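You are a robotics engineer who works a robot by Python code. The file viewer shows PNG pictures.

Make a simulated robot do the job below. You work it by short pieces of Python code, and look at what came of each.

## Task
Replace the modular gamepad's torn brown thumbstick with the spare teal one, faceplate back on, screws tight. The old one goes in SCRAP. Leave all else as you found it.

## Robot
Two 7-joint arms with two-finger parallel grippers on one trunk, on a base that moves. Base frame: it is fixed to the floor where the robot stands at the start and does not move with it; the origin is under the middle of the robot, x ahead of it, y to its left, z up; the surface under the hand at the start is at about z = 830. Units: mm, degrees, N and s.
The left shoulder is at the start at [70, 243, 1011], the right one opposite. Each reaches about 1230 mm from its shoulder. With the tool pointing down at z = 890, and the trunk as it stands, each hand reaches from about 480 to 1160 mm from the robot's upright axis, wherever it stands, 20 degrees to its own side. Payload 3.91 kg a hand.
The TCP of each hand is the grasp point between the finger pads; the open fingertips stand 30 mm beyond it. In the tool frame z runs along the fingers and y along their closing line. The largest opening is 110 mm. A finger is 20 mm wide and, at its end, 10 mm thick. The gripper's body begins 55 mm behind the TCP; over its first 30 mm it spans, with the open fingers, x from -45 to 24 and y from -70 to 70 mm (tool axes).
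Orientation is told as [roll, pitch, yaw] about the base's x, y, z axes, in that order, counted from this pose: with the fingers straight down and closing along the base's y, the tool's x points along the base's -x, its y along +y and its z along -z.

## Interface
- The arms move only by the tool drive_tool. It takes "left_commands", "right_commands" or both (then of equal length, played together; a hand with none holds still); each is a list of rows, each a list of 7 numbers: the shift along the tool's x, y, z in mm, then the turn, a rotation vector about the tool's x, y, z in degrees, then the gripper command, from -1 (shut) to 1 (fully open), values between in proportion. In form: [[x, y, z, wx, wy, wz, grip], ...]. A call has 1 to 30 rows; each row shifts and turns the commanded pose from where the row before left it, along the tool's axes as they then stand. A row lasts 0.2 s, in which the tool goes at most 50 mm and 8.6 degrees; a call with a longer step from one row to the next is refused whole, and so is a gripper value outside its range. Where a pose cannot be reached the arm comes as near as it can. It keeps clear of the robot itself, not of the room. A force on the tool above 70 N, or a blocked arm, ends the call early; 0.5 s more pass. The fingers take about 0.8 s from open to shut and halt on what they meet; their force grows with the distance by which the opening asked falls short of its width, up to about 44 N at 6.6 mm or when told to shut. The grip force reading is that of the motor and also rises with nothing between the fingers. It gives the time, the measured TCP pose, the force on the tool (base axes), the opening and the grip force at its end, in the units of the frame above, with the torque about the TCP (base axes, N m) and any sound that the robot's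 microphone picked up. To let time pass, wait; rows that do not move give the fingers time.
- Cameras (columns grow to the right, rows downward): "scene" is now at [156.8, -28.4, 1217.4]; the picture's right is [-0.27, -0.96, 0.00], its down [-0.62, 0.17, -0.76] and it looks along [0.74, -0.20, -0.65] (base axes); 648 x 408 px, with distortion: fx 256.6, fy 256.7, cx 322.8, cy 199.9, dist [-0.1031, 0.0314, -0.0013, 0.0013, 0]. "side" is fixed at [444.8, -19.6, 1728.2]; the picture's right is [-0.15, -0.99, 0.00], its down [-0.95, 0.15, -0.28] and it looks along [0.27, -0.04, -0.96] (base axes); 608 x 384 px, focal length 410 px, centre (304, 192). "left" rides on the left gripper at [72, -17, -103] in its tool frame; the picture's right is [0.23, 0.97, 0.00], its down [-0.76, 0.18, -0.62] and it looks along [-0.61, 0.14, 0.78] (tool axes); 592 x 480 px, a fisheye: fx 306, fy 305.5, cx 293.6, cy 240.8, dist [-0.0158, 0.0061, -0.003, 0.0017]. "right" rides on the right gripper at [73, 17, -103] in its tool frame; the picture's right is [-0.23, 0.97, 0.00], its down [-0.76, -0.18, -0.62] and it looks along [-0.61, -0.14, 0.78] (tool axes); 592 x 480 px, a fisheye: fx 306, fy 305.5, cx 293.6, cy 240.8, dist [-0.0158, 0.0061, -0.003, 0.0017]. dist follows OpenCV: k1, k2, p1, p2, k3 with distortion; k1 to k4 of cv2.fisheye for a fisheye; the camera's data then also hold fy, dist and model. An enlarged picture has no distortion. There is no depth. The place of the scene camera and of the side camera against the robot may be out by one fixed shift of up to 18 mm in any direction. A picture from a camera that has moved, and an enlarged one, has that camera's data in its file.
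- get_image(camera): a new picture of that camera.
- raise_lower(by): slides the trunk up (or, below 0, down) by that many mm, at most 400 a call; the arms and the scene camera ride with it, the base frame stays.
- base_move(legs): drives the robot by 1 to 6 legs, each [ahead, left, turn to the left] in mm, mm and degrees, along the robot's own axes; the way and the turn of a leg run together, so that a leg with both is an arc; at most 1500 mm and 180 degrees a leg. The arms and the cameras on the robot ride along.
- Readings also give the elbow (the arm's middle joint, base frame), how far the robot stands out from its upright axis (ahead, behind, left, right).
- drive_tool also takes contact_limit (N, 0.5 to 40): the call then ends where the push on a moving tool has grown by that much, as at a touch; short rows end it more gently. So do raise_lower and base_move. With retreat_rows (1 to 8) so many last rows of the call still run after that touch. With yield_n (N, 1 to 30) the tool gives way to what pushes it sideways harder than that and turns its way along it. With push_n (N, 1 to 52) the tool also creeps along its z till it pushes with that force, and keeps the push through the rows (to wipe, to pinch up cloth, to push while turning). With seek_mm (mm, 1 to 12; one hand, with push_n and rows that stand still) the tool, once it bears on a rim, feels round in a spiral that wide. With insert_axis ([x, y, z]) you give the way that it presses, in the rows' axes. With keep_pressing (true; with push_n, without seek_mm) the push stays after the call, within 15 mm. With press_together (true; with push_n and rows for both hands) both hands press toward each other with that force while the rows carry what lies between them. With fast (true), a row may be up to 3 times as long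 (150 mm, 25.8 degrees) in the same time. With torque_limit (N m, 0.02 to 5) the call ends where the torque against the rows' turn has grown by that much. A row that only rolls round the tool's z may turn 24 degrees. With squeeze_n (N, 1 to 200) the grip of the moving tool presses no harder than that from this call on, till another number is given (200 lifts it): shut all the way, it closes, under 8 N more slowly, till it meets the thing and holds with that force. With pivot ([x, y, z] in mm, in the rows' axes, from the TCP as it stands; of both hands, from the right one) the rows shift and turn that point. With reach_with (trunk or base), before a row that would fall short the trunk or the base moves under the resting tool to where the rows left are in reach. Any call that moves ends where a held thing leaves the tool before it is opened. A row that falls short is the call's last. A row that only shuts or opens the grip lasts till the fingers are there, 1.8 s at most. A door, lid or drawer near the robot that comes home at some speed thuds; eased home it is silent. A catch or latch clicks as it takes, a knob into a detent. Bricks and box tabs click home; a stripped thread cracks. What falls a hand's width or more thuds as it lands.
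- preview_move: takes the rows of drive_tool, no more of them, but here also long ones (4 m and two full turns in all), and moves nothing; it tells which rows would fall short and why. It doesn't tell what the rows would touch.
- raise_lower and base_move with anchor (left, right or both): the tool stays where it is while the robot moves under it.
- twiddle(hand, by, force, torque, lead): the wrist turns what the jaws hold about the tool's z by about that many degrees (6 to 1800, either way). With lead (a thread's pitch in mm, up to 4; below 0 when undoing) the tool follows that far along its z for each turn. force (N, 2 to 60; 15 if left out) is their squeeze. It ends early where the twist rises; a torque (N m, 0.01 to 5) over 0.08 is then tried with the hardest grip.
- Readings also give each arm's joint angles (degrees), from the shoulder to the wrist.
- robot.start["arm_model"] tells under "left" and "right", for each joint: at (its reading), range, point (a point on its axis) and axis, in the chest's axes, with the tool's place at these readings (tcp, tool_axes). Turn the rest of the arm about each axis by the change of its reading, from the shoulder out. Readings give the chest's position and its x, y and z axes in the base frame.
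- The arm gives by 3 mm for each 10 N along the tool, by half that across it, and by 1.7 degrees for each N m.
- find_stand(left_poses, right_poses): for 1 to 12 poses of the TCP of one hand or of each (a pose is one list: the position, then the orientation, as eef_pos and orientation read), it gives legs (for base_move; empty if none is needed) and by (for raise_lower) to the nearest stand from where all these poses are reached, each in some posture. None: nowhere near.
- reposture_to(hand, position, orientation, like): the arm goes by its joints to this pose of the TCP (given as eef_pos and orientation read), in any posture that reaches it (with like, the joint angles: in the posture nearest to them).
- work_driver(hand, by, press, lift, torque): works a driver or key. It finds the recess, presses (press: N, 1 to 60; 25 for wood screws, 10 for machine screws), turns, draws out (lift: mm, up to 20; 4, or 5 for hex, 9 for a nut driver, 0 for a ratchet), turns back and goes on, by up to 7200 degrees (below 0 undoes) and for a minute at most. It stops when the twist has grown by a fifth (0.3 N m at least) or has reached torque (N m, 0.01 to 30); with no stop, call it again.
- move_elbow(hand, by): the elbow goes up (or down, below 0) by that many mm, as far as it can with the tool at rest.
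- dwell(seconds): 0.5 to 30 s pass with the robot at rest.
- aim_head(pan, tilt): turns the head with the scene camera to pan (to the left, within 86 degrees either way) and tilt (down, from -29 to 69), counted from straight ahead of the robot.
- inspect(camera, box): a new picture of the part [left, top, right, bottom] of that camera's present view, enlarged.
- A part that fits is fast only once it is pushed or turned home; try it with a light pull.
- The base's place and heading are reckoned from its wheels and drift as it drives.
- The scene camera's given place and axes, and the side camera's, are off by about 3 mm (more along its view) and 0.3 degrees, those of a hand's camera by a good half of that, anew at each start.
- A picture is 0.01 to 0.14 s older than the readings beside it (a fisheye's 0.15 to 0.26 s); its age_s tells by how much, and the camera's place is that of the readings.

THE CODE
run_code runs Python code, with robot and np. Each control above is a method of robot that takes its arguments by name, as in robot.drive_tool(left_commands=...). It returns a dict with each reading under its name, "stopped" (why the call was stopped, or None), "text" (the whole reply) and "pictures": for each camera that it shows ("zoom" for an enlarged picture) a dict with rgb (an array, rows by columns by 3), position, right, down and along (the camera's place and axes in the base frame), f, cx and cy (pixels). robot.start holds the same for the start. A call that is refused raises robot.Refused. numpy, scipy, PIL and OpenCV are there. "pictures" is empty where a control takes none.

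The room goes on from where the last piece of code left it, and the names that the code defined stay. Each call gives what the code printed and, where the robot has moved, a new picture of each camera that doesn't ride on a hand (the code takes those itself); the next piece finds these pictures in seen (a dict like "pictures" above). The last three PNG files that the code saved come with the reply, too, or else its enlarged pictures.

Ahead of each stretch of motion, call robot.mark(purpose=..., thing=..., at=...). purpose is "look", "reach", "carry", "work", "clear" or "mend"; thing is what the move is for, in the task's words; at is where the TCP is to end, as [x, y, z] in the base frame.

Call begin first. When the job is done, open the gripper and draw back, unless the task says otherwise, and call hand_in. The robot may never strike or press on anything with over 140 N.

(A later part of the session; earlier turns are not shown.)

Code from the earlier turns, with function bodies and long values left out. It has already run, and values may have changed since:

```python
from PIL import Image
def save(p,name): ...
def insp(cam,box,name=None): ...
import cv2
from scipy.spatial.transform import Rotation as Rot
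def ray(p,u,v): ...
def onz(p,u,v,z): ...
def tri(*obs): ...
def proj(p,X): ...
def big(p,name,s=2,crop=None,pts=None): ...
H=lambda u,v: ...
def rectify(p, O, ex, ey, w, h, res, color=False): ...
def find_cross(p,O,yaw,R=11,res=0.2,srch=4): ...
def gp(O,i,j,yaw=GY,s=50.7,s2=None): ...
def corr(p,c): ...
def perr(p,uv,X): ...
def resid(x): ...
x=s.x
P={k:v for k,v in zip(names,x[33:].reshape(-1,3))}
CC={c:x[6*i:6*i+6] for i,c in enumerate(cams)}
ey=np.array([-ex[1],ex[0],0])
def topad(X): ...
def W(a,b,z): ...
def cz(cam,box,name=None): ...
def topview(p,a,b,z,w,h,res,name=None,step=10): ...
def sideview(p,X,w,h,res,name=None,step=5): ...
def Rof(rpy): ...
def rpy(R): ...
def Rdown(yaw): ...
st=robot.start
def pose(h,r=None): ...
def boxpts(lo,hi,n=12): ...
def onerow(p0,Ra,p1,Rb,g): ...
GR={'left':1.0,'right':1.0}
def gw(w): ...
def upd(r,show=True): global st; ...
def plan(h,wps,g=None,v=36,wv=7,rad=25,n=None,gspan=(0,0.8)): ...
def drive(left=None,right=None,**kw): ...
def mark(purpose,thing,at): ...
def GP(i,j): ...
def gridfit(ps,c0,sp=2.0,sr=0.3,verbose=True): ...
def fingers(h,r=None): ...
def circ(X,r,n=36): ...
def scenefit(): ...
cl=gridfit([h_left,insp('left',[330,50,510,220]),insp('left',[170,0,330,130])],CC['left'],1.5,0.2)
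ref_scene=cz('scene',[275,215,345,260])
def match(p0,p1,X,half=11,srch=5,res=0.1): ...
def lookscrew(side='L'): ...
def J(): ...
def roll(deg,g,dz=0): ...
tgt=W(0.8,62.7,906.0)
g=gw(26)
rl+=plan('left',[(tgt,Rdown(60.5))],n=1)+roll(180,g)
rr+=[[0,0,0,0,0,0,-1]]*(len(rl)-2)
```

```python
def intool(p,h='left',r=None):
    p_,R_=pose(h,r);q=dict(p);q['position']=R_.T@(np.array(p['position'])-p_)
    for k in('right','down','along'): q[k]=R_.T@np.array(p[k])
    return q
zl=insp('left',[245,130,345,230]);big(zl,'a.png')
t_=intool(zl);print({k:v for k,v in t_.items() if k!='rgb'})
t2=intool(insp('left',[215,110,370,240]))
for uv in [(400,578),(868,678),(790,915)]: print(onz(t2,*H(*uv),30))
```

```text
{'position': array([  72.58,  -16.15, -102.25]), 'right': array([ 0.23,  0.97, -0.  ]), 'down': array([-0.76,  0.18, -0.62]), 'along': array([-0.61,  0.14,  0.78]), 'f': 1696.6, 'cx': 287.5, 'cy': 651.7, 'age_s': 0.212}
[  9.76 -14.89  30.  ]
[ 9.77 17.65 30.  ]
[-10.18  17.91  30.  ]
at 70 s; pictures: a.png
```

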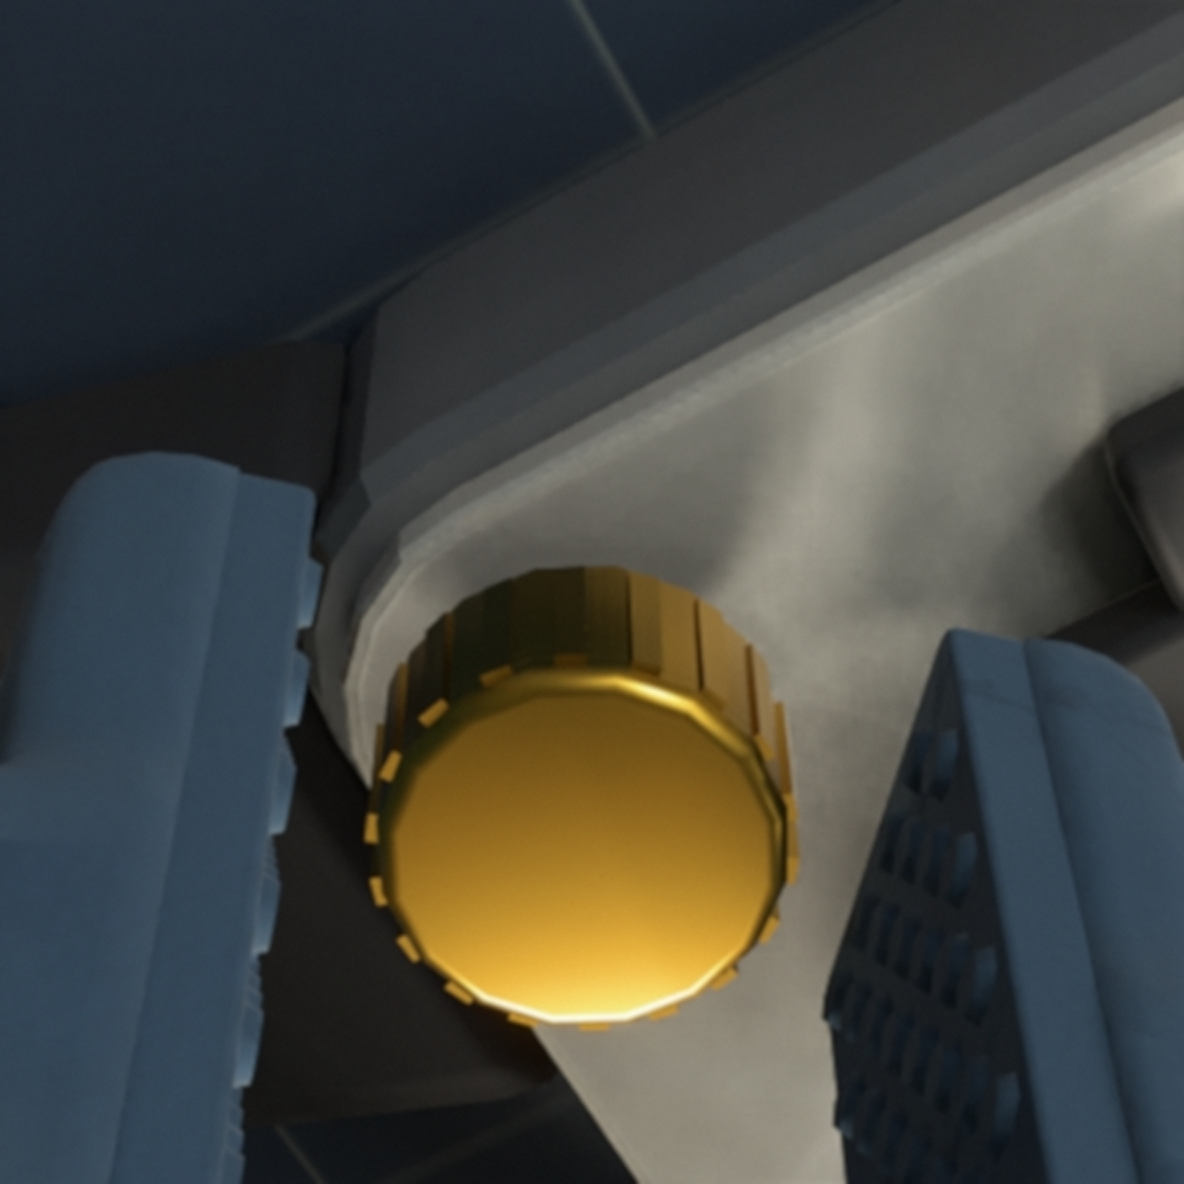

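```python
CIT=np.array([73.2,-17.65,-103.0])
def axes(p): return np.stack([p['right'],p['down'],p['along']],1).astype(float)
RCT=Rot.from_matrix([axes(t_),axes(intool(h0_left,r=robot.start))]).mean().as_matrix()
def tl(p):
    q=dict(p);q['position']=CIT
    for i,k in enumerate(('right','down','along')): q[k]=RCT[:,i]
    return q
def tcp_from(p):
    R_=Rot.from_matrix(axes(p)).as_matrix()@RCT.T
    return np.array(p['position'])-R_@CIT,R_
print('screw in tool',onz(tl(zl),*H(582,843),22.7), 'dia',np.linalg.norm(onz(tl(zl),*H(364,830),22.7)-onz(tl(zl),*H(800,860),22.7)))
print('pads',onz(tl(zl),*H(316,490),30),onz(tl(zl),*H(950,629),30),onz(tl(zl),*H(824,1015),30))
hl=robot.get_image(camera='left')['pictures']['left']
c2=gridfit([hl,insp('left',[330,20,510,190]),insp('left',[120,0,330,150])],CC['left'],1.5,0.2)
for c in (np.zeros(6),CC['left'],cl,c2):
    a,b=tcp_from(corr(hl,c));print(topad(a),rpy(b))
print('start',tcp_from(corr(h0_left,CC['left']))[0],robot.start['left_eef_pos'])
print('hover',topad(tcp_from(corr(h_left,cl))[0]))
```

```text
screw in tool [ 0.27 -0.2  22.7 ] dia 18.705740910727293
pads [ 10.17 -14.01  30.  ] [10.04 13.87 30.  ] [-10.46  14.    30.  ]
n 24 rms 0.88 c [-1.27  0.54 -0.2   0.02  0.04 -0.01] prior err on mat [ 0.6  -1.16  0.  ]
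[  2.38  62.73 906.47] [  -0.02    0.1  -119.71]
[  1.78  62.73 906.66] [  -0.05    0.01 -119.82]
[  2.11  61.52 906.25] [   0.04    0.14 -119.68]
[  1.19  63.59 906.26] [  -0.06    0.09 -119.72]
start [ 780.97  143.7  1016.08] [782.0, 143.7, 1015.7]
hover [ -1.18  62.9  924.29]
at 70 s; pictures: 091_zoom.png, 092_zoom.png
```

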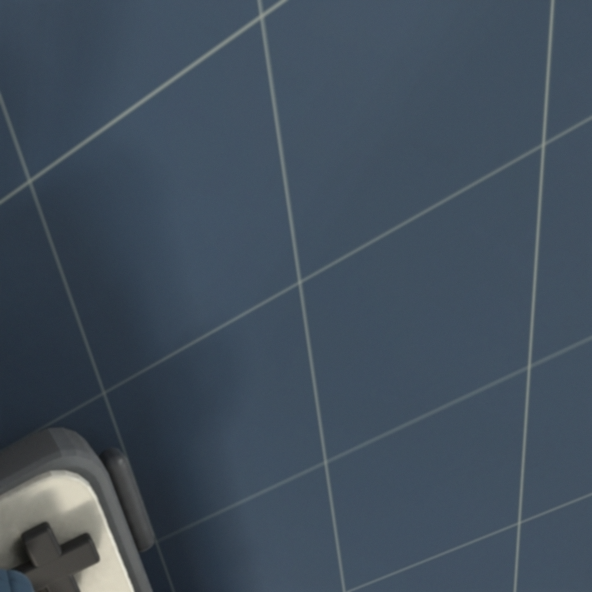

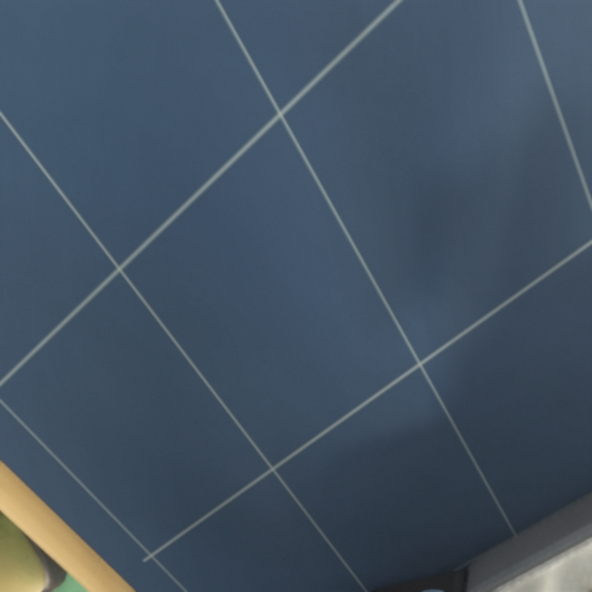

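```python
mark('work','left screw',W(1.2,63.4,908))
upd(robot.twiddle(hand='left',by=-360,force=15,lead=-0.8));J()
q,qr,ql=lookscrew()
```

```text
t 86.4 stopped: None
  left pad [  2.    62.46 908.1 ] ori [0.3, 0.4, 60.1] F [-0.4, -0.1, -0.3] T [0.0, 0.0, 0.01] w 27.6 gf 0.0
  right pad [-48.33 -67.49 866.5 ] ori [0.1, -56.4, 31.7] F [0.9, 1.0, -0.1] T [-0.19, -0.14, 0.06] w 35.6 gf 31.8
  | stops so far: 1
  | fingers rolled: -360.0
  | strokes: 3
  J [77.0, 25.0, -84.7, 117.7, 79.4, -94.8, 151.8] elbow [563.7, 439.0, 1063.7] Relbow [226.1, -736.9, 1021.5] chest [9.2, -1.9, 1177.4]
at 86 s; pictures: scene, side, a.png, b.png, c.png
```

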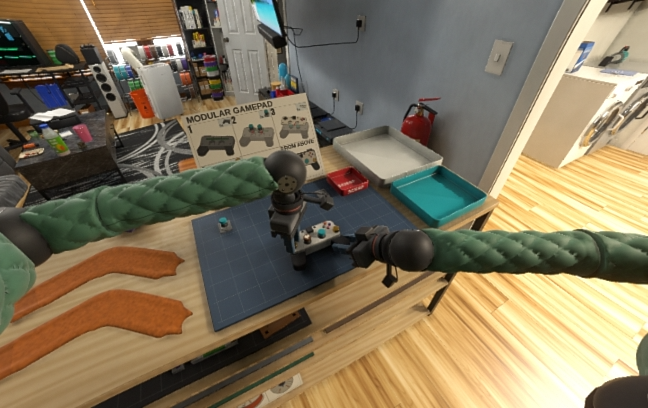

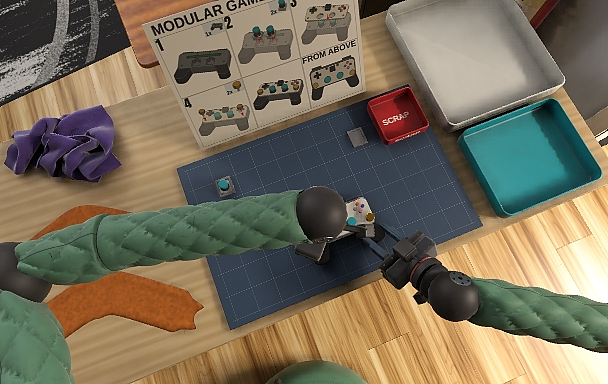

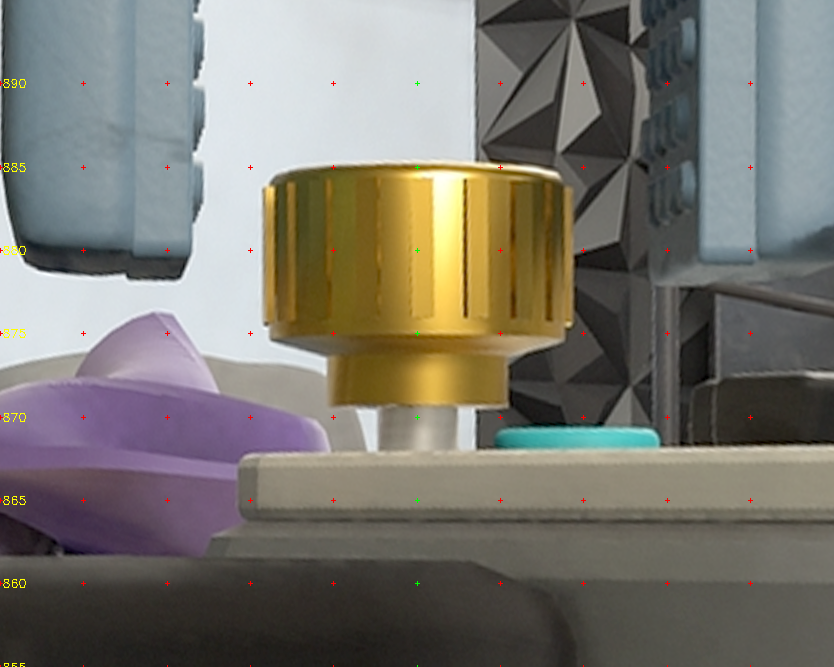

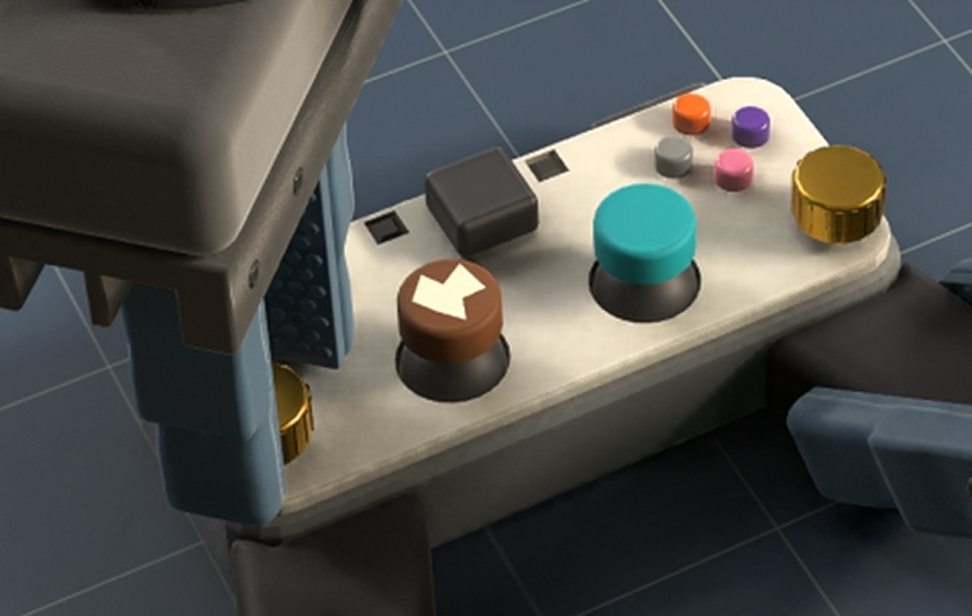

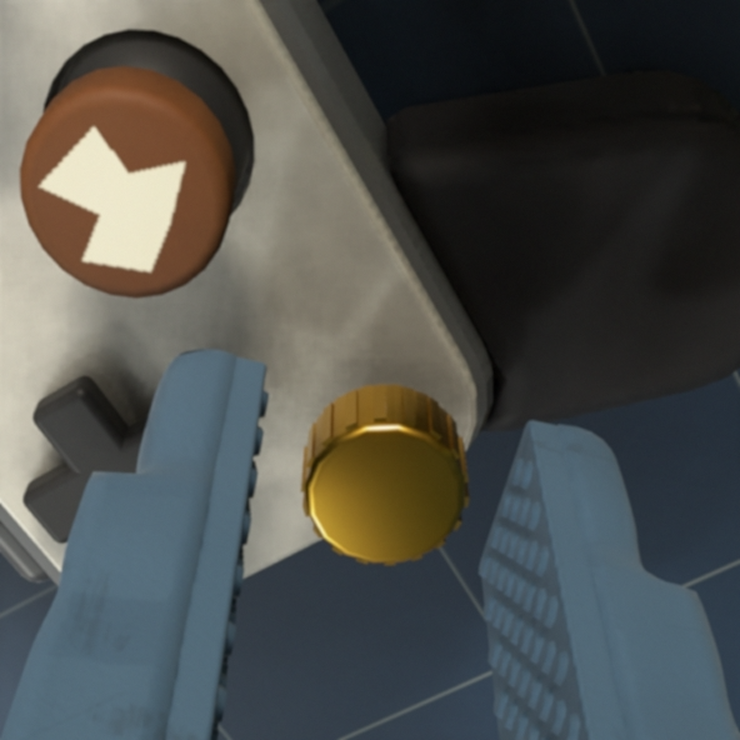

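```python
def toolview(p,z,name=None,w=50,res=0.08,c=(0,0),rs=(9.3,)):
    im,ok,us,vs=rectify(tl(p),[c[0],c[1],z],[0,1,0],[-1,0,0],w,w,res);im=(255*(im/255.)**0.8).astype(np.uint8)
    m=len(us)//2
    for r_ in rs: cv2.circle(im,(m,m),int(round(r_/res)),(255,0,0),1)
    for k in range(-int(w/10),int(w/10)+1):
        cv2.drawMarker(im,(m+int(k*5/res),m),(255,0,0),cv2.MARKER_CROSS,5,1);cv2.drawMarker(im,(m,m+int(k*5/res)),(255,0,0),cv2.MARKER_CROSS,5,1)
    if name: Image.fromarray(im).save(name)
    return im
def look2(side='L',ztop=23):
    box=[400,150,500,250] if side=='L' else [235,190,335,290]
    qr=corr(insp('right',box),CC['right']);a=sideview(qr,W(1,63 if side=='L' else -61,878),50,50,0.08)
    b=toolview(insp('left',[225,115,365,255]),ztop)
    Image.fromarray(np.hstack([a,b])).save('a.png')
def stroke(back,fwd,dz_back,dz_fwd,shift=(0,0),sq=15,opened=False,**kw):
    g=gw(26)
    rows=[] if opened else [[0,0,0,0,0,0,g]]
    if abs(dz_back)>0 or any(shift): rows+=[[shift[0],shift[1],dz_back,0,0,0,g]]
    if back: rows+=roll(back,g)
    rows+=[[0,0,0,0,0,0,-1]]
    r=robot.drive_tool(left_commands=rows,squeeze_n=sq);upd(r,r['stopped'] is not None);GR['left']=-1
    print('gripped',r['left_grip_width'],r['left_wrist_force'],r['left_joint angles'][6],r['left_elbow'])
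    if r['stopped'] or r['left_elbow'][2]<1010: return r
    r=drive(roll(fwd,-1,dz_fwd),**kw);J();return r
try: print(robot.preview_move(left_commands=roll(285,-1,1))['text'])
except robot.Refused as e: print(e)
mark('work','left screw',W(1.2,63.4,908))
try:
    stroke(285,-270,1.3,-1.6)
except robot.Refused as e: print('REFUSED',e)
look2()
```

```text
every row is in reach
gripped 16.8 [-1.6, 1.5, 0.2] -131.8 [575.7, 439.7, 1152.2]
t 94.7 stopped: None
  left pad [  2.31  62.9  908.9 ] ori [0.3, 0.5, 45.4] F [-0.2, 1.1, -0.4] T [0.07, -0.02, 0.02] w 16.8 gf 12.9
  right pad [-48.47 -67.66 866.5 ] ori [0.2, -56.3, 31.6] F [-1.5, -0.7, -0.3] T [-0.17, -0.1, 0.11] w 35.6 gf 31.4
  | left joints allow a turn about the tool's z of: [310.0, -40.0]
  | stops so far: 1
  J [77.9, 25.0, -85.8, 117.6, 79.9, -93.9, 137.1] elbow [566.8, 437.5, 1075.4] Relbow [226.1, -736.9, 1021.5] chest [9.1, -1.8, 1177.8]
at 95 s; pictures: scene, side, a.png
```

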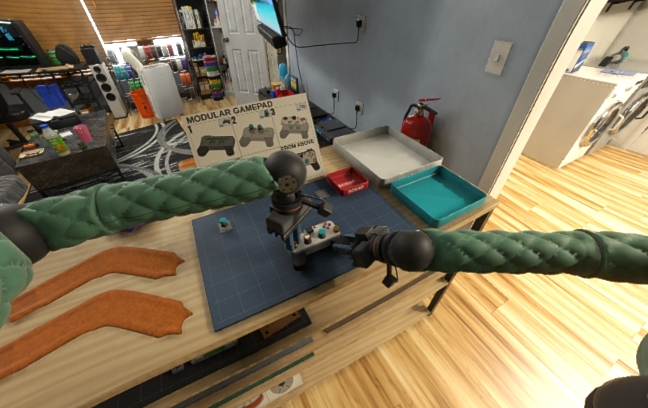

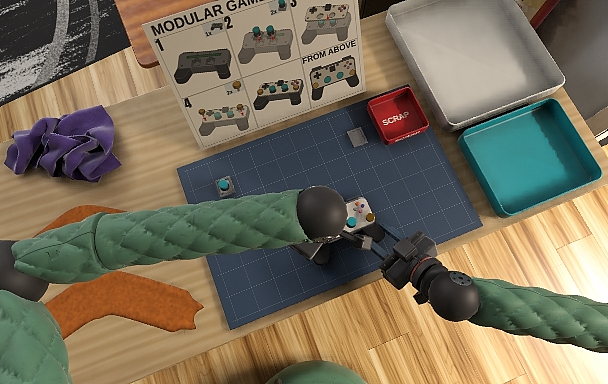

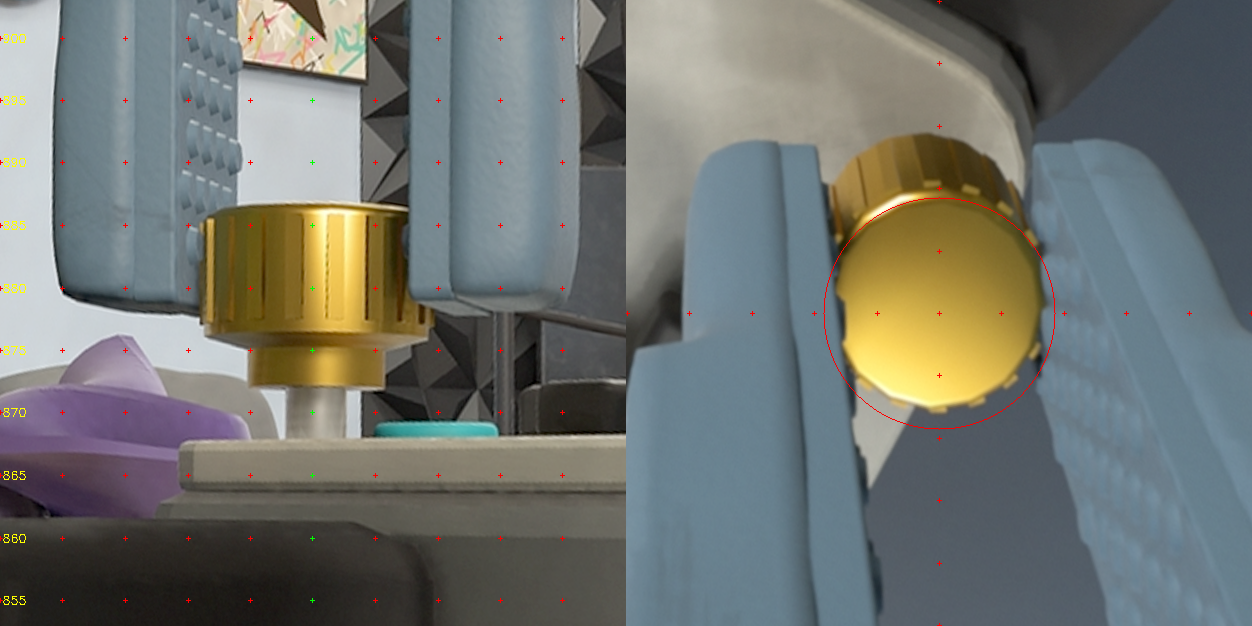

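```python
q=cz('scene',[280,232,320,258]);big(q,'a.png',s=1.5)
z1=cz('side',[215,70,255,100]);z2=cz('side',[225,95,260,122])
# sheet plane from corners
s0=corr(robot.start['pictures']['scene'],x[6:12]);d0=corr(robot.start['pictures']['side'],CC['side'])
A=tri((s0,196,166.5),(d0,204,153))[0];B=tri((s0,327,133),(d0,366,91))[0];C_=tri((s0,222.5,116.5),(d0,237,84))[0]
print(topad(A),topad(B),topad(C_))
up=C_-B;up-=ey*(up@ey);up/=np.linalg.norm(up);print(up)
ims=[]
for z_ in (z1,z2):
    o,d=ray(z_,304,192);n=np.cross(ey,up);X=o+d*((C_-o)@n)/(d@n)
    ims.append(rectify(z_,X,-ey,-up,50,50,0.08)[0])
Image.fromarray(np.hstack(ims)).save('b.png')
z3=cz('side',[295,0,360,55]);o,d=ray(z3,304,170);X=o+d*((C_-o)@n)/(d@n)
Image.fromarray(rectify(z3,X,-ey,-up,130,110,0.11)[0]).save('c.png')
```

```text
[288.67 225.91 835.7 ] [ 296.82 -193.09  833.13] [375.28 106.69 926.  ]
[0.63 0.15 0.76]
at 95 s; pictures: a.png, b.png, c.png
```

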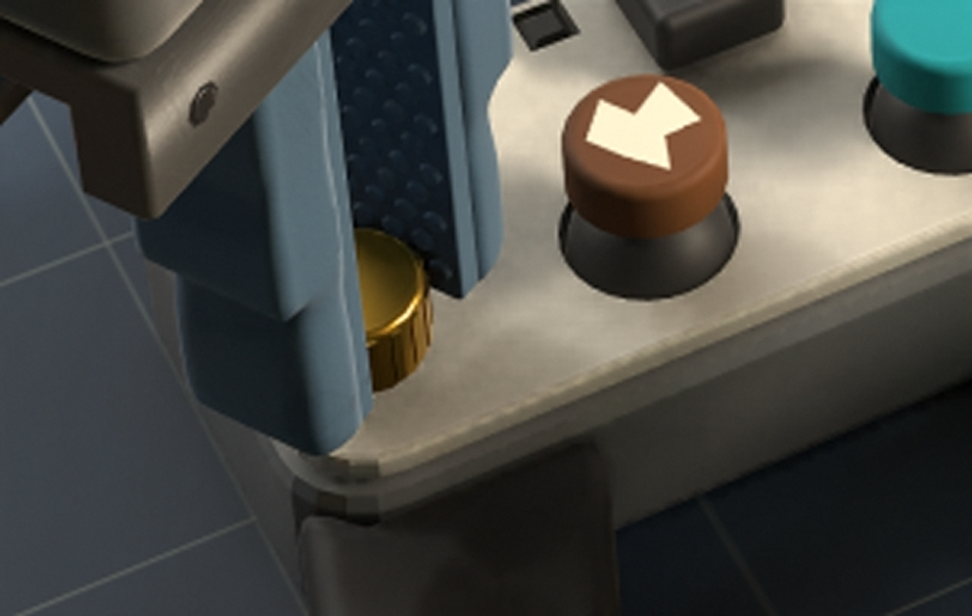

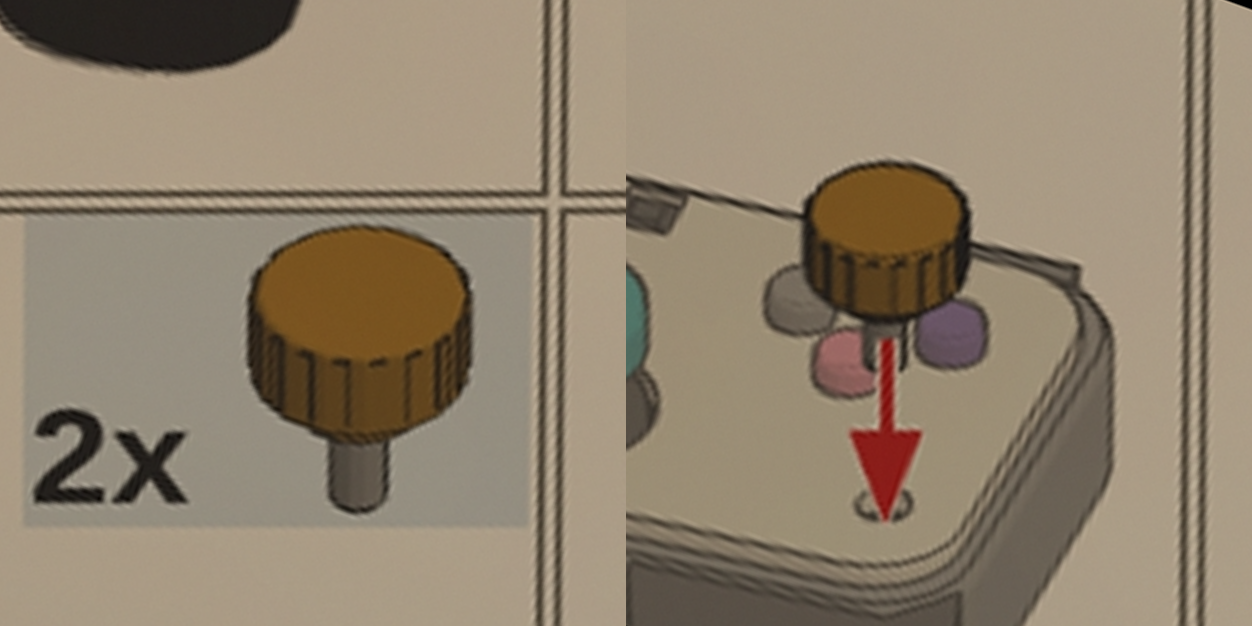

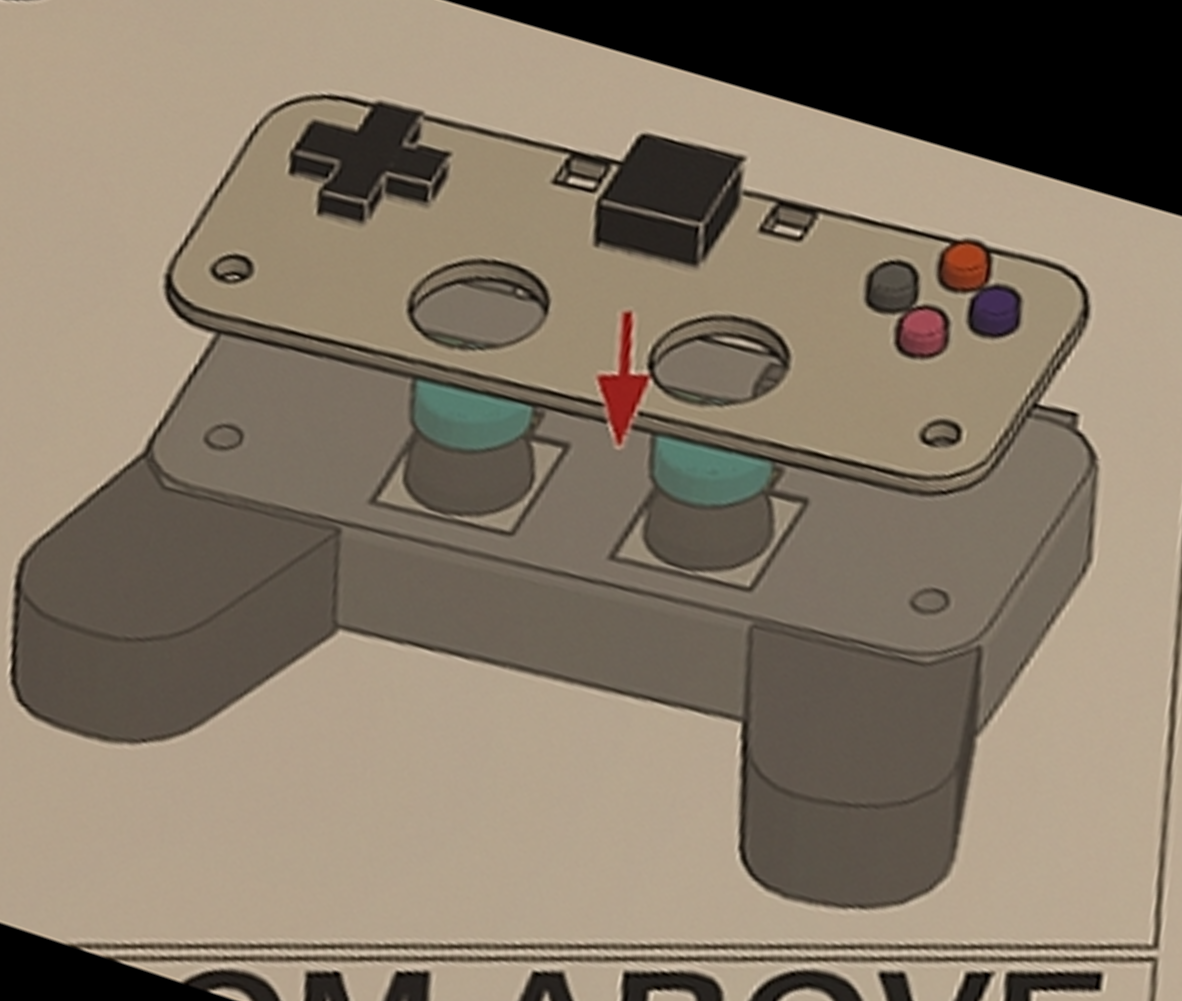

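```python
_pose=pose
TT={}
def true_tcp(v=True):
    global cl
    hl=robot.get_image(camera='left')['pictures']['left']
    cl=gridfit([hl,insp('left',[330,20,510,190]),insp('left',[120,0,330,150]),insp('left',[30,90,200,250])],np.array([-0.5,0,0,0,0,0.]),1.5,0.15,verbose=v)
    TT['p'],TT['R']=tcp_from(corr(hl,cl));TT['st']=st
    if v: print('true tcp',topad(TT['p']),rpy(TT['R']))
    return TT['p'],TT['R']
def pose(h,r=None):
    if r is None and h=='left' and TT.get('st') is st: return TT['p'].copy(),TT['R'].copy()
    return _pose(h,r)
p0,Ra=true_tcp();scenefit()
q=cz('scene',[275,215,345,260])
for k in('scrR','teal','block'): print(k,match(ref_scene,q,P[k],11))
tgt=W(0.8,-60.6,905)
wps=[(W(1.5,63,931),Rdown(25)),(W(1,0,936),Rdown(-95)),(W(0.8,-60.6,931),Rdown(-205)),(tgt,Rdown(-227))]
GR['left']=gw(28)
rl=plan('left',wps,n=18,v=12,wv=20,rad=8)
print(np.array(rl).round(1))
print(robot.preview_move(left_commands=rl+[[0,0,0,0,0,-90,-1]]*3)['text'])
Image.new('RGB',(8,8)).save('a.png')
```

```text
no grid
true tcp [  1.21  63.08 908.32] [ 0.21  0.43 45.24]
n 34 rms 0.42 c [12.63  0.42 -3.54  0.13 -0.11  0.35] prior err on mat [ 0.01 -0.13  0.  ]
scrR (array([0.8, 0.5]), 1.0)
teal (array([0.7, 0.4]), 1.0)
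block (array([3.1, 0.5]), 0.8)
[[ -0.   -0.   -3.9   0.   -0.1   3.5  -0.5]
 [ -0.   -0.   -7.8   0.   -0.2   6.9  -0.5]
 [  0.7  -2.   -9.5   0.1  -0.2  10.9  -0.5]
 [  1.7  -8.6  -2.4   0.    0.   19.4  -0.5]
 [ -1.5 -10.1  -0.8   0.    0.   19.4  -0.5]
 [ -4.7  -9.   -0.8   0.    0.   19.4  -0.5]
 [ -7.5  -6.9  -0.8   0.    0.   19.4  -0.5]
 [ -9.4  -4.1  -0.8   0.    0.   19.4  -0.5]
 [-10.2  -0.7  -0.6   0.    0.   19.4  -0.5]
 [-10.2   2.9   0.5   0.    0.   19.4  -0.5]
 [ -8.8   6.2   0.9   0.    0.   19.4  -0.5]
 [ -6.2   8.7   0.9   0.    0.   19.4  -0.5]
 [ -2.9  10.3   0.9   0.    0.   19.4  -0.5]
 [  0.7  10.7   0.9   0.    0.   19.4  -0.5]
 [  2.9   6.9   4.2   0.    0.   17.3  -0.5]
 [  0.5   0.6  10.8   0.    0.    9.9  -0.5]
 [  0.    0.    7.8   0.    0.    6.6  -0.5]
 [  0.    0.    3.9   0.    0.    3.3  -0.5]]
every row is in reach
at 95 s; pictures: scene, side, a.png
```

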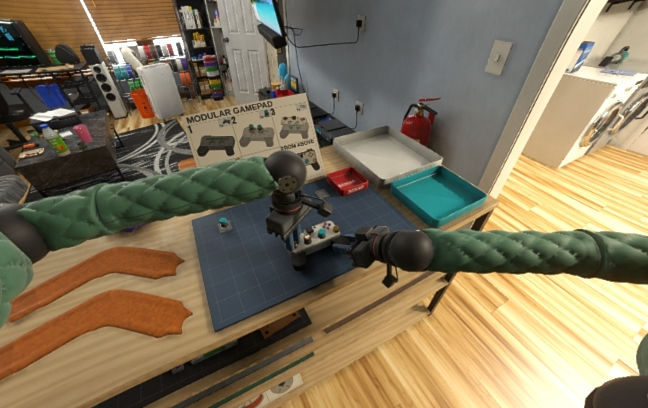

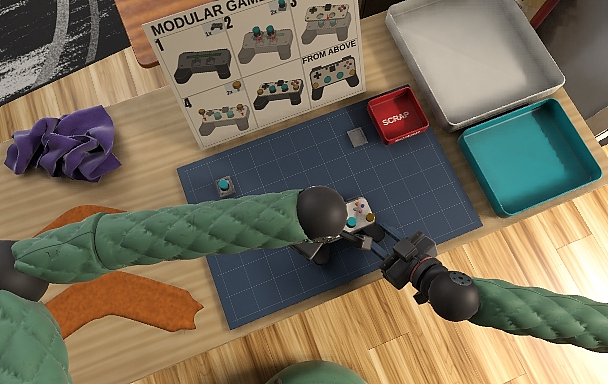

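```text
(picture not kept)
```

```python
mark('clear','left screw',W(1.2,63,907.6))
drive([[0,0,0.7,0,0,0,-1],[0,0,0,0,0,0,gw(28)]]);J()
look2()
```

```text
t 95.5 stopped: None
  left pad [  2.    62.46 908.  ] ori [0.3, 0.5, 45.3] F [0.9, 0.2, -0.4] T [-0.01, -0.03, 0.0] w 27.8 gf 0.1
  right pad [-48.47 -67.66 866.5 ] ori [0.2, -56.3, 31.6] F [-0.3, 0.5, 0.7] T [-0.17, -0.15, 0.11] w 35.6 gf 31.2
  | left joints allow a turn about the tool's z of: [310.0, -40.0]
  | stops so far: 1
  J [77.9, 25.0, -85.8, 117.6, 79.9, -93.9, 137.1] elbow [566.8, 439.2, 1071.8] Relbow [226.1, -736.9, 1021.5] chest [9.2, -2.0, 1177.8]
at 96 s; pictures: scene, side, a.png
```

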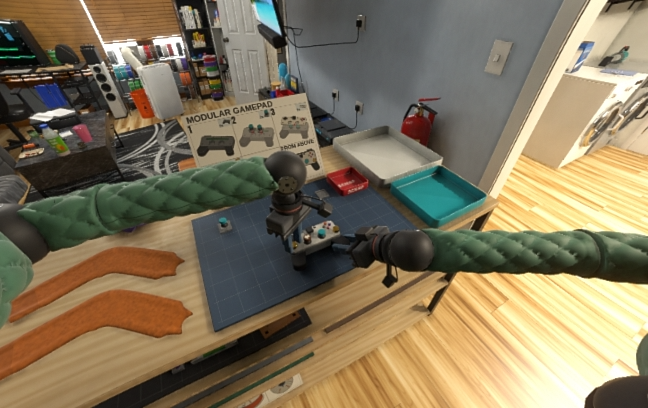

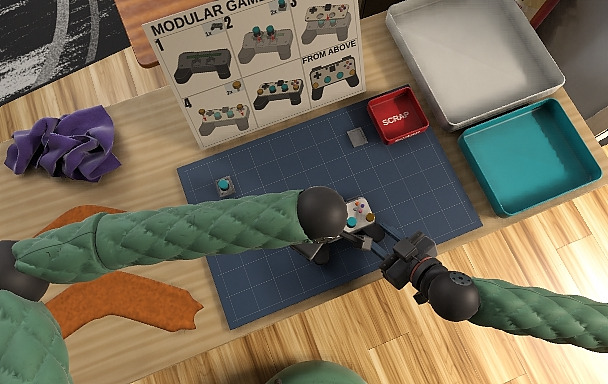

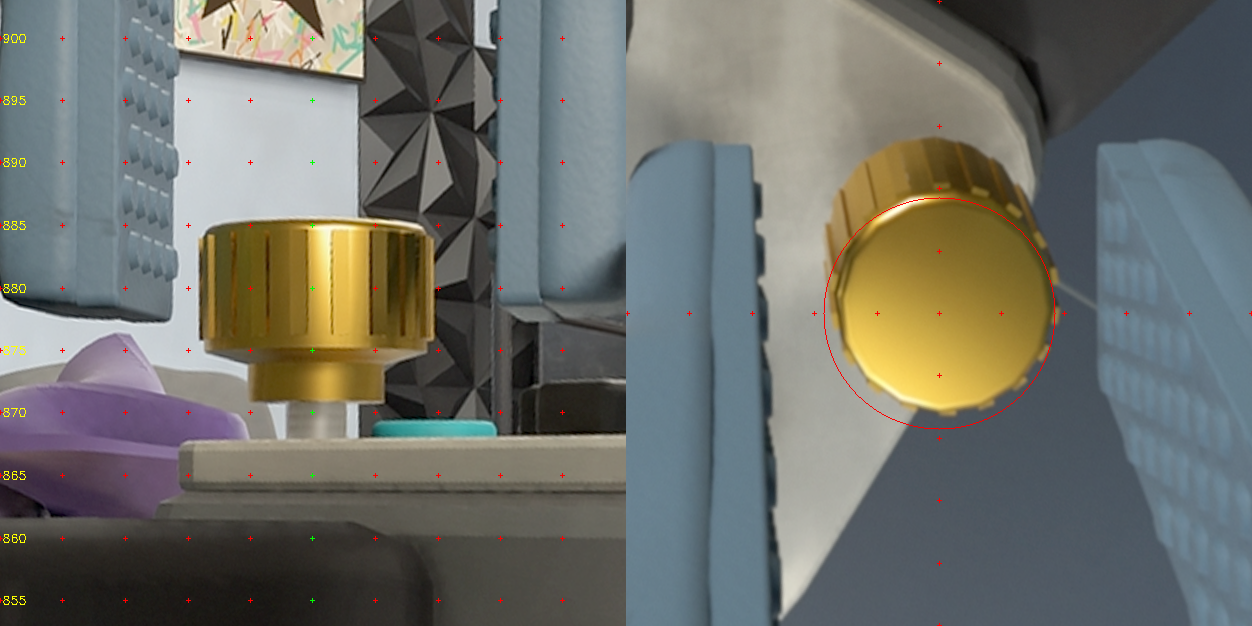

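```python
true_tcp(False)
tgt=W(0.8,-61.0,917)
wps=[(W(1.2,63,931),Rdown(25)),(W(1,0,936),Rdown(-100)),(W(0.8,-61,931),Rdown(-225)),(tgt,Rdown(-243))]
rl=plan('left',wps,n=18,v=12,wv=20,rad=8)
mark('reach','right screw',W(0.8,-61,903.8))
drive(rl,fast=True);J()
true_tcp();look2('R',TT['p'][2]-881)
```

```text
t 99.7 stopped: None
  left pad [ -0.21 -60.68 915.1 ] ori [0.0, 0.3, 117.2] F [0.0, -0.2, -0.1] T [-0.04, -0.02, 0.05] w 27.8 gf 0.0
  right pad [-48.47 -67.66 866.5 ] ori [0.2, -56.3, 31.5] F [0.1, 0.1, 0.5] T [-0.06, -0.18, 0.04] w 35.6 gf 31.5
  | left joints allow a turn about the tool's z of: [20.0, -330.0]
  | stops so far: 1
  J [87.4, 12.0, -94.2, 105.6, 85.6, -85.6, -149.0] elbow [605.3, 319.9, 1151.0] Relbow [230.1, -737.3, 1021.3] chest [10.6, -5.0, 1175.6]
n 20 rms 0.81 c [-1.65  0.73  0.83  0.28 -0.31  0.04] prior err on mat [-0.66 -2.02  0.  ]
true tcp [  0.27 -59.74 916.75] [ -0.41   0.2  117.15]
at 100 s; pictures: scene, side, a.png
```

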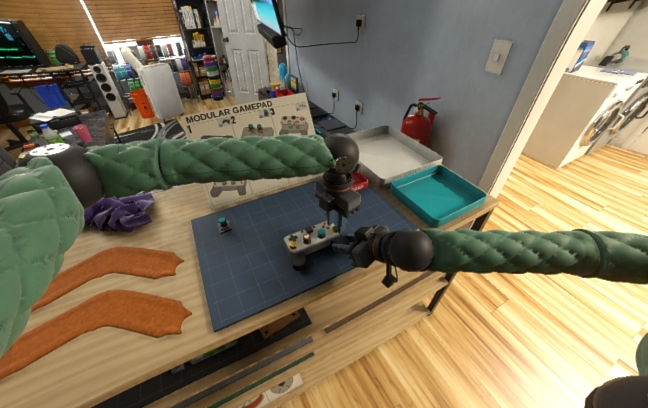

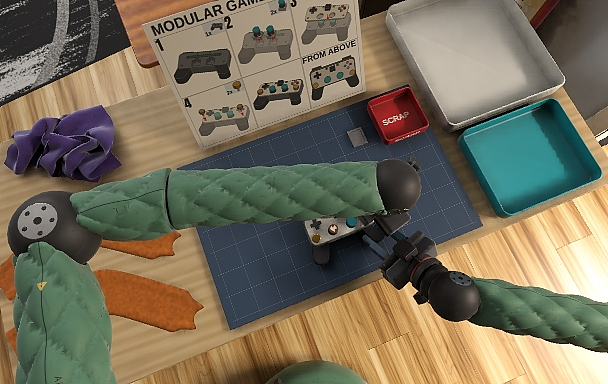

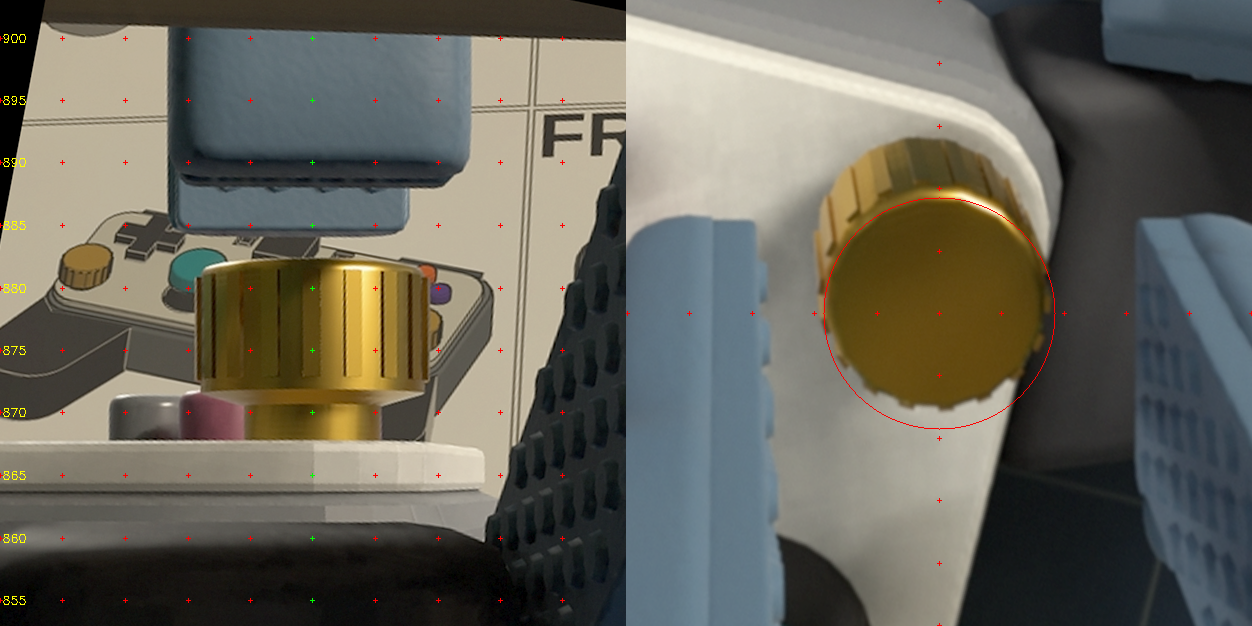

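```python
p0,Ra=pose('left');tgt=p0+Ra@np.array([1.3,-0.25,12.4])
rl=plan('left',[(tgt,Rdown(117.2))],gw(26),n=3)
drive(rl)
mark('work','right screw',tgt)
r=stroke(0,-288,0,-0.65,sq=35,opened=True,torque_limit=0.8)
if not r['stopped']: r=stroke(288,-288,0,-0.65)
look2('R',23)
```

```text
t 100.6 stopped: None
  left pad [  1.74 -62.88 903.2 ] ori [0.3, -0.3, 117.3] F [-0.2, 0.0, -0.6] T [0.01, 0.01, -0.02] w 27.8 gf 0.1
  right pad [-48.47 -67.66 866.5 ] ori [0.2, -56.3, 31.5] F [-0.5, 0.2, -0.6] T [-0.22, -0.1, 0.01] w 35.6 gf 31.4
  | left joints allow a turn about the tool's z of: [20.0, -330.0]
  | stops so far: 1
gripped 16.3 [-1.2, -1.4, 1.4] -149.3 [606.7, 319.2, 1141.7]
t 105.3 stopped: None
  left pad [  1.74 -61.54 905.5 ] ori [0.0, 0.3, 44.9] F [-2.1, -2.4, 2.4] T [-0.04, -0.05, -0.01] w 16.7 gf 33.1
  right pad [-48.28 -67.71 866.5 ] ori [0.3, -56.2, 31.4] F [1.0, 0.9, -0.5] T [-0.17, -0.09, 0.03] w 35.6 gf 31.1
  | left joints allow a turn about the tool's z of: [310.0, -40.0]
  | stops so far: 1
  J [74.8, 11.6, -82.6, 105.1, 76.4, -97.4, 136.5] elbow [588.0, 315.8, 1041.4] Relbow [230.1, -737.3, 1021.3] chest [9.8, -4.5, 1176.2]
gripped 16.7 [-1.8, 0.5, 1.8] -149.4 [604.4, 319.6, 1137.7]
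t 114.0 stopped: None
  left pad [  1.36 -61.45 903.9 ] ori [0.0, 0.2, 45.3] F [-1.6, 0.9, 1.3] T [-0.01, -0.02, -0.01] w 16.7 gf 12.6
  right pad [-48.4  -67.78 866.5 ] ori [0.4, -56.4, 31.5] F [-0.1, -0.2, -0.5] T [-0.11, -0.09, 0.05] w 35.6 gf 31.4
  | left joints allow a turn about the tool's z of: [310.0, -40.0]
  | stops so far: 1
  J [74.9, 11.6, -82.6, 105.0, 76.3, -97.6, 136.8] elbow [589.7, 316.3, 1041.1] Relbow [229.1, -737.1, 1021.1] chest [9.4, -3.2, 1176.6]
at 114 s; pictures: scene, side, a.png
```

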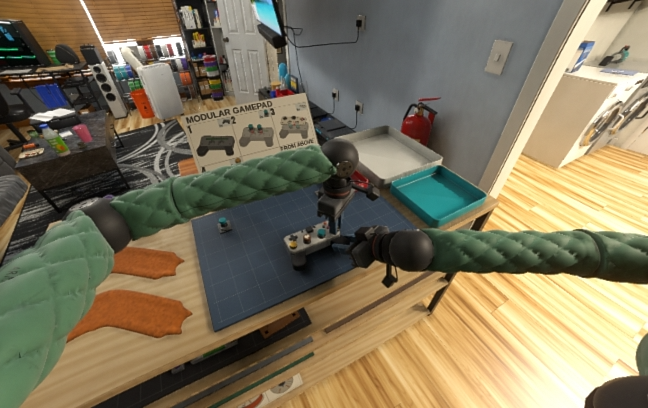

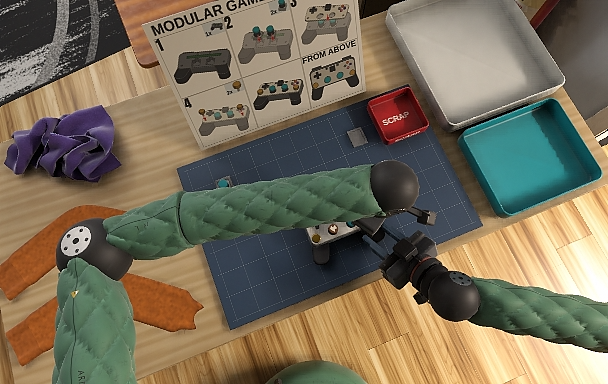

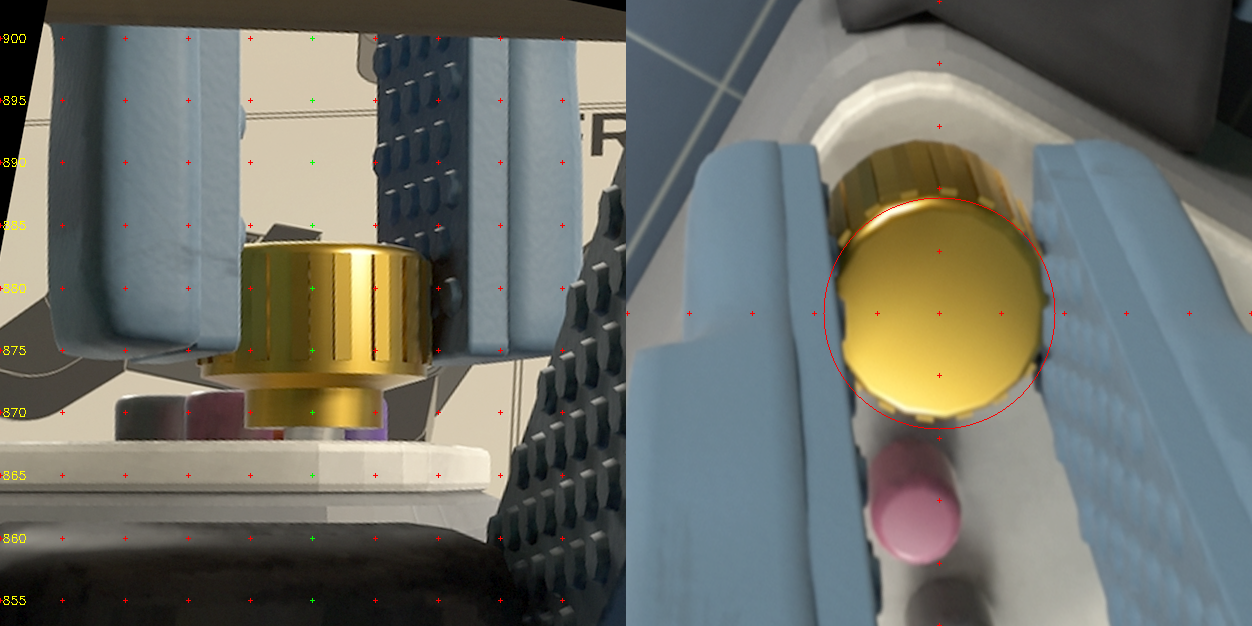

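```python
for dz in (-0.9,-0.7,-2.2):
    r=stroke(288,-288,0,dz)
    if r['stopped'] or r['left_elbow'][2]<1010: break
look2('R',23)
```

```text
gripped 16.8 [-1.1, 2.5, -0.6] -149.3 [607.4, 317.7, 1143.3]
t 122.9 stopped: None
  left pad [  1.65 -61.93 903.5 ] ori [0.4, 0.1, 45.0] F [-2.7, 3.1, 0.0] T [0.01, -0.01, -0.01] w 16.8 gf 11.9
  right pad [-48.64 -67.93 866.6 ] ori [0.5, -56.3, 31.1] F [1.3, -1.5, 0.4] T [-0.07, 0.02, 0.02] w 35.6 gf 31.3
  | left joints allow a turn about the tool's z of: [310.0, -40.0]
  | stops so far: 1
  J [75.3, 11.5, -83.0, 104.9, 76.8, -97.4, 136.6] elbow [592.5, 314.0, 1045.4] Relbow [229.1, -737.1, 1021.1] chest [8.0, -4.1, 1175.8]
gripped 16.8 [-0.9, -0.9, 0.9] -149.5 [605.4, 318.6, 1137.8]
t 131.6 stopped: None
  left pad [  2.12 -60.81 906.  ] ori [0.0, 0.4, 45.3] F [-2.6, -1.7, 1.1] T [-0.04, 0.02, -0.01] w 16.8 gf 11.9
  right pad [-48.18 -67.73 866.5 ] ori [0.7, -56.4, 31.2] F [1.1, 0.1, 0.4] T [-0.22, -0.02, -0.02] w 35.6 gf 32.1
  | left joints allow a turn about the tool's z of: [310.0, -40.0]
  | stops so far: 1
  J [75.8, 11.8, -83.4, 105.1, 77.3, -96.4, 137.0] elbow [590.2, 319.1, 1048.6] Relbow [226.0, -737.0, 1024.3] chest [9.9, -5.5, 1176.0]
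gripped 16.8 [-0.6, -1.1, 2.2] -149.7 [606.0, 312.6, 1146.0]
t 140.3 stopped: None
  left pad [  0.65 -62.73 907.3 ] ori [0.1, 0.1, 45.1] F [-1.2, -0.9, -3.7] T [-0.02, 0.11, -0.02] w 16.8 gf 12.4
  right pad [-48.22 -67.93 866.9 ] ori [0.4, -56.4, 31.3] F [1.7, 0.2, 1.8] T [-0.24, -0.16, 0.04] w 35.6 gf 32.0
  | left joints allow a turn about the tool's z of: [310.0, -40.0]
  | stops so far: 1
  J [76.3, 11.7, -83.8, 105.1, 77.4, -96.5, 137.1] elbow [591.6, 317.0, 1056.8] Relbow [224.5, -735.9, 1022.9] chest [9.4, -3.3, 1175.9]
at 140 s; pictures: scene, side, a.png
```

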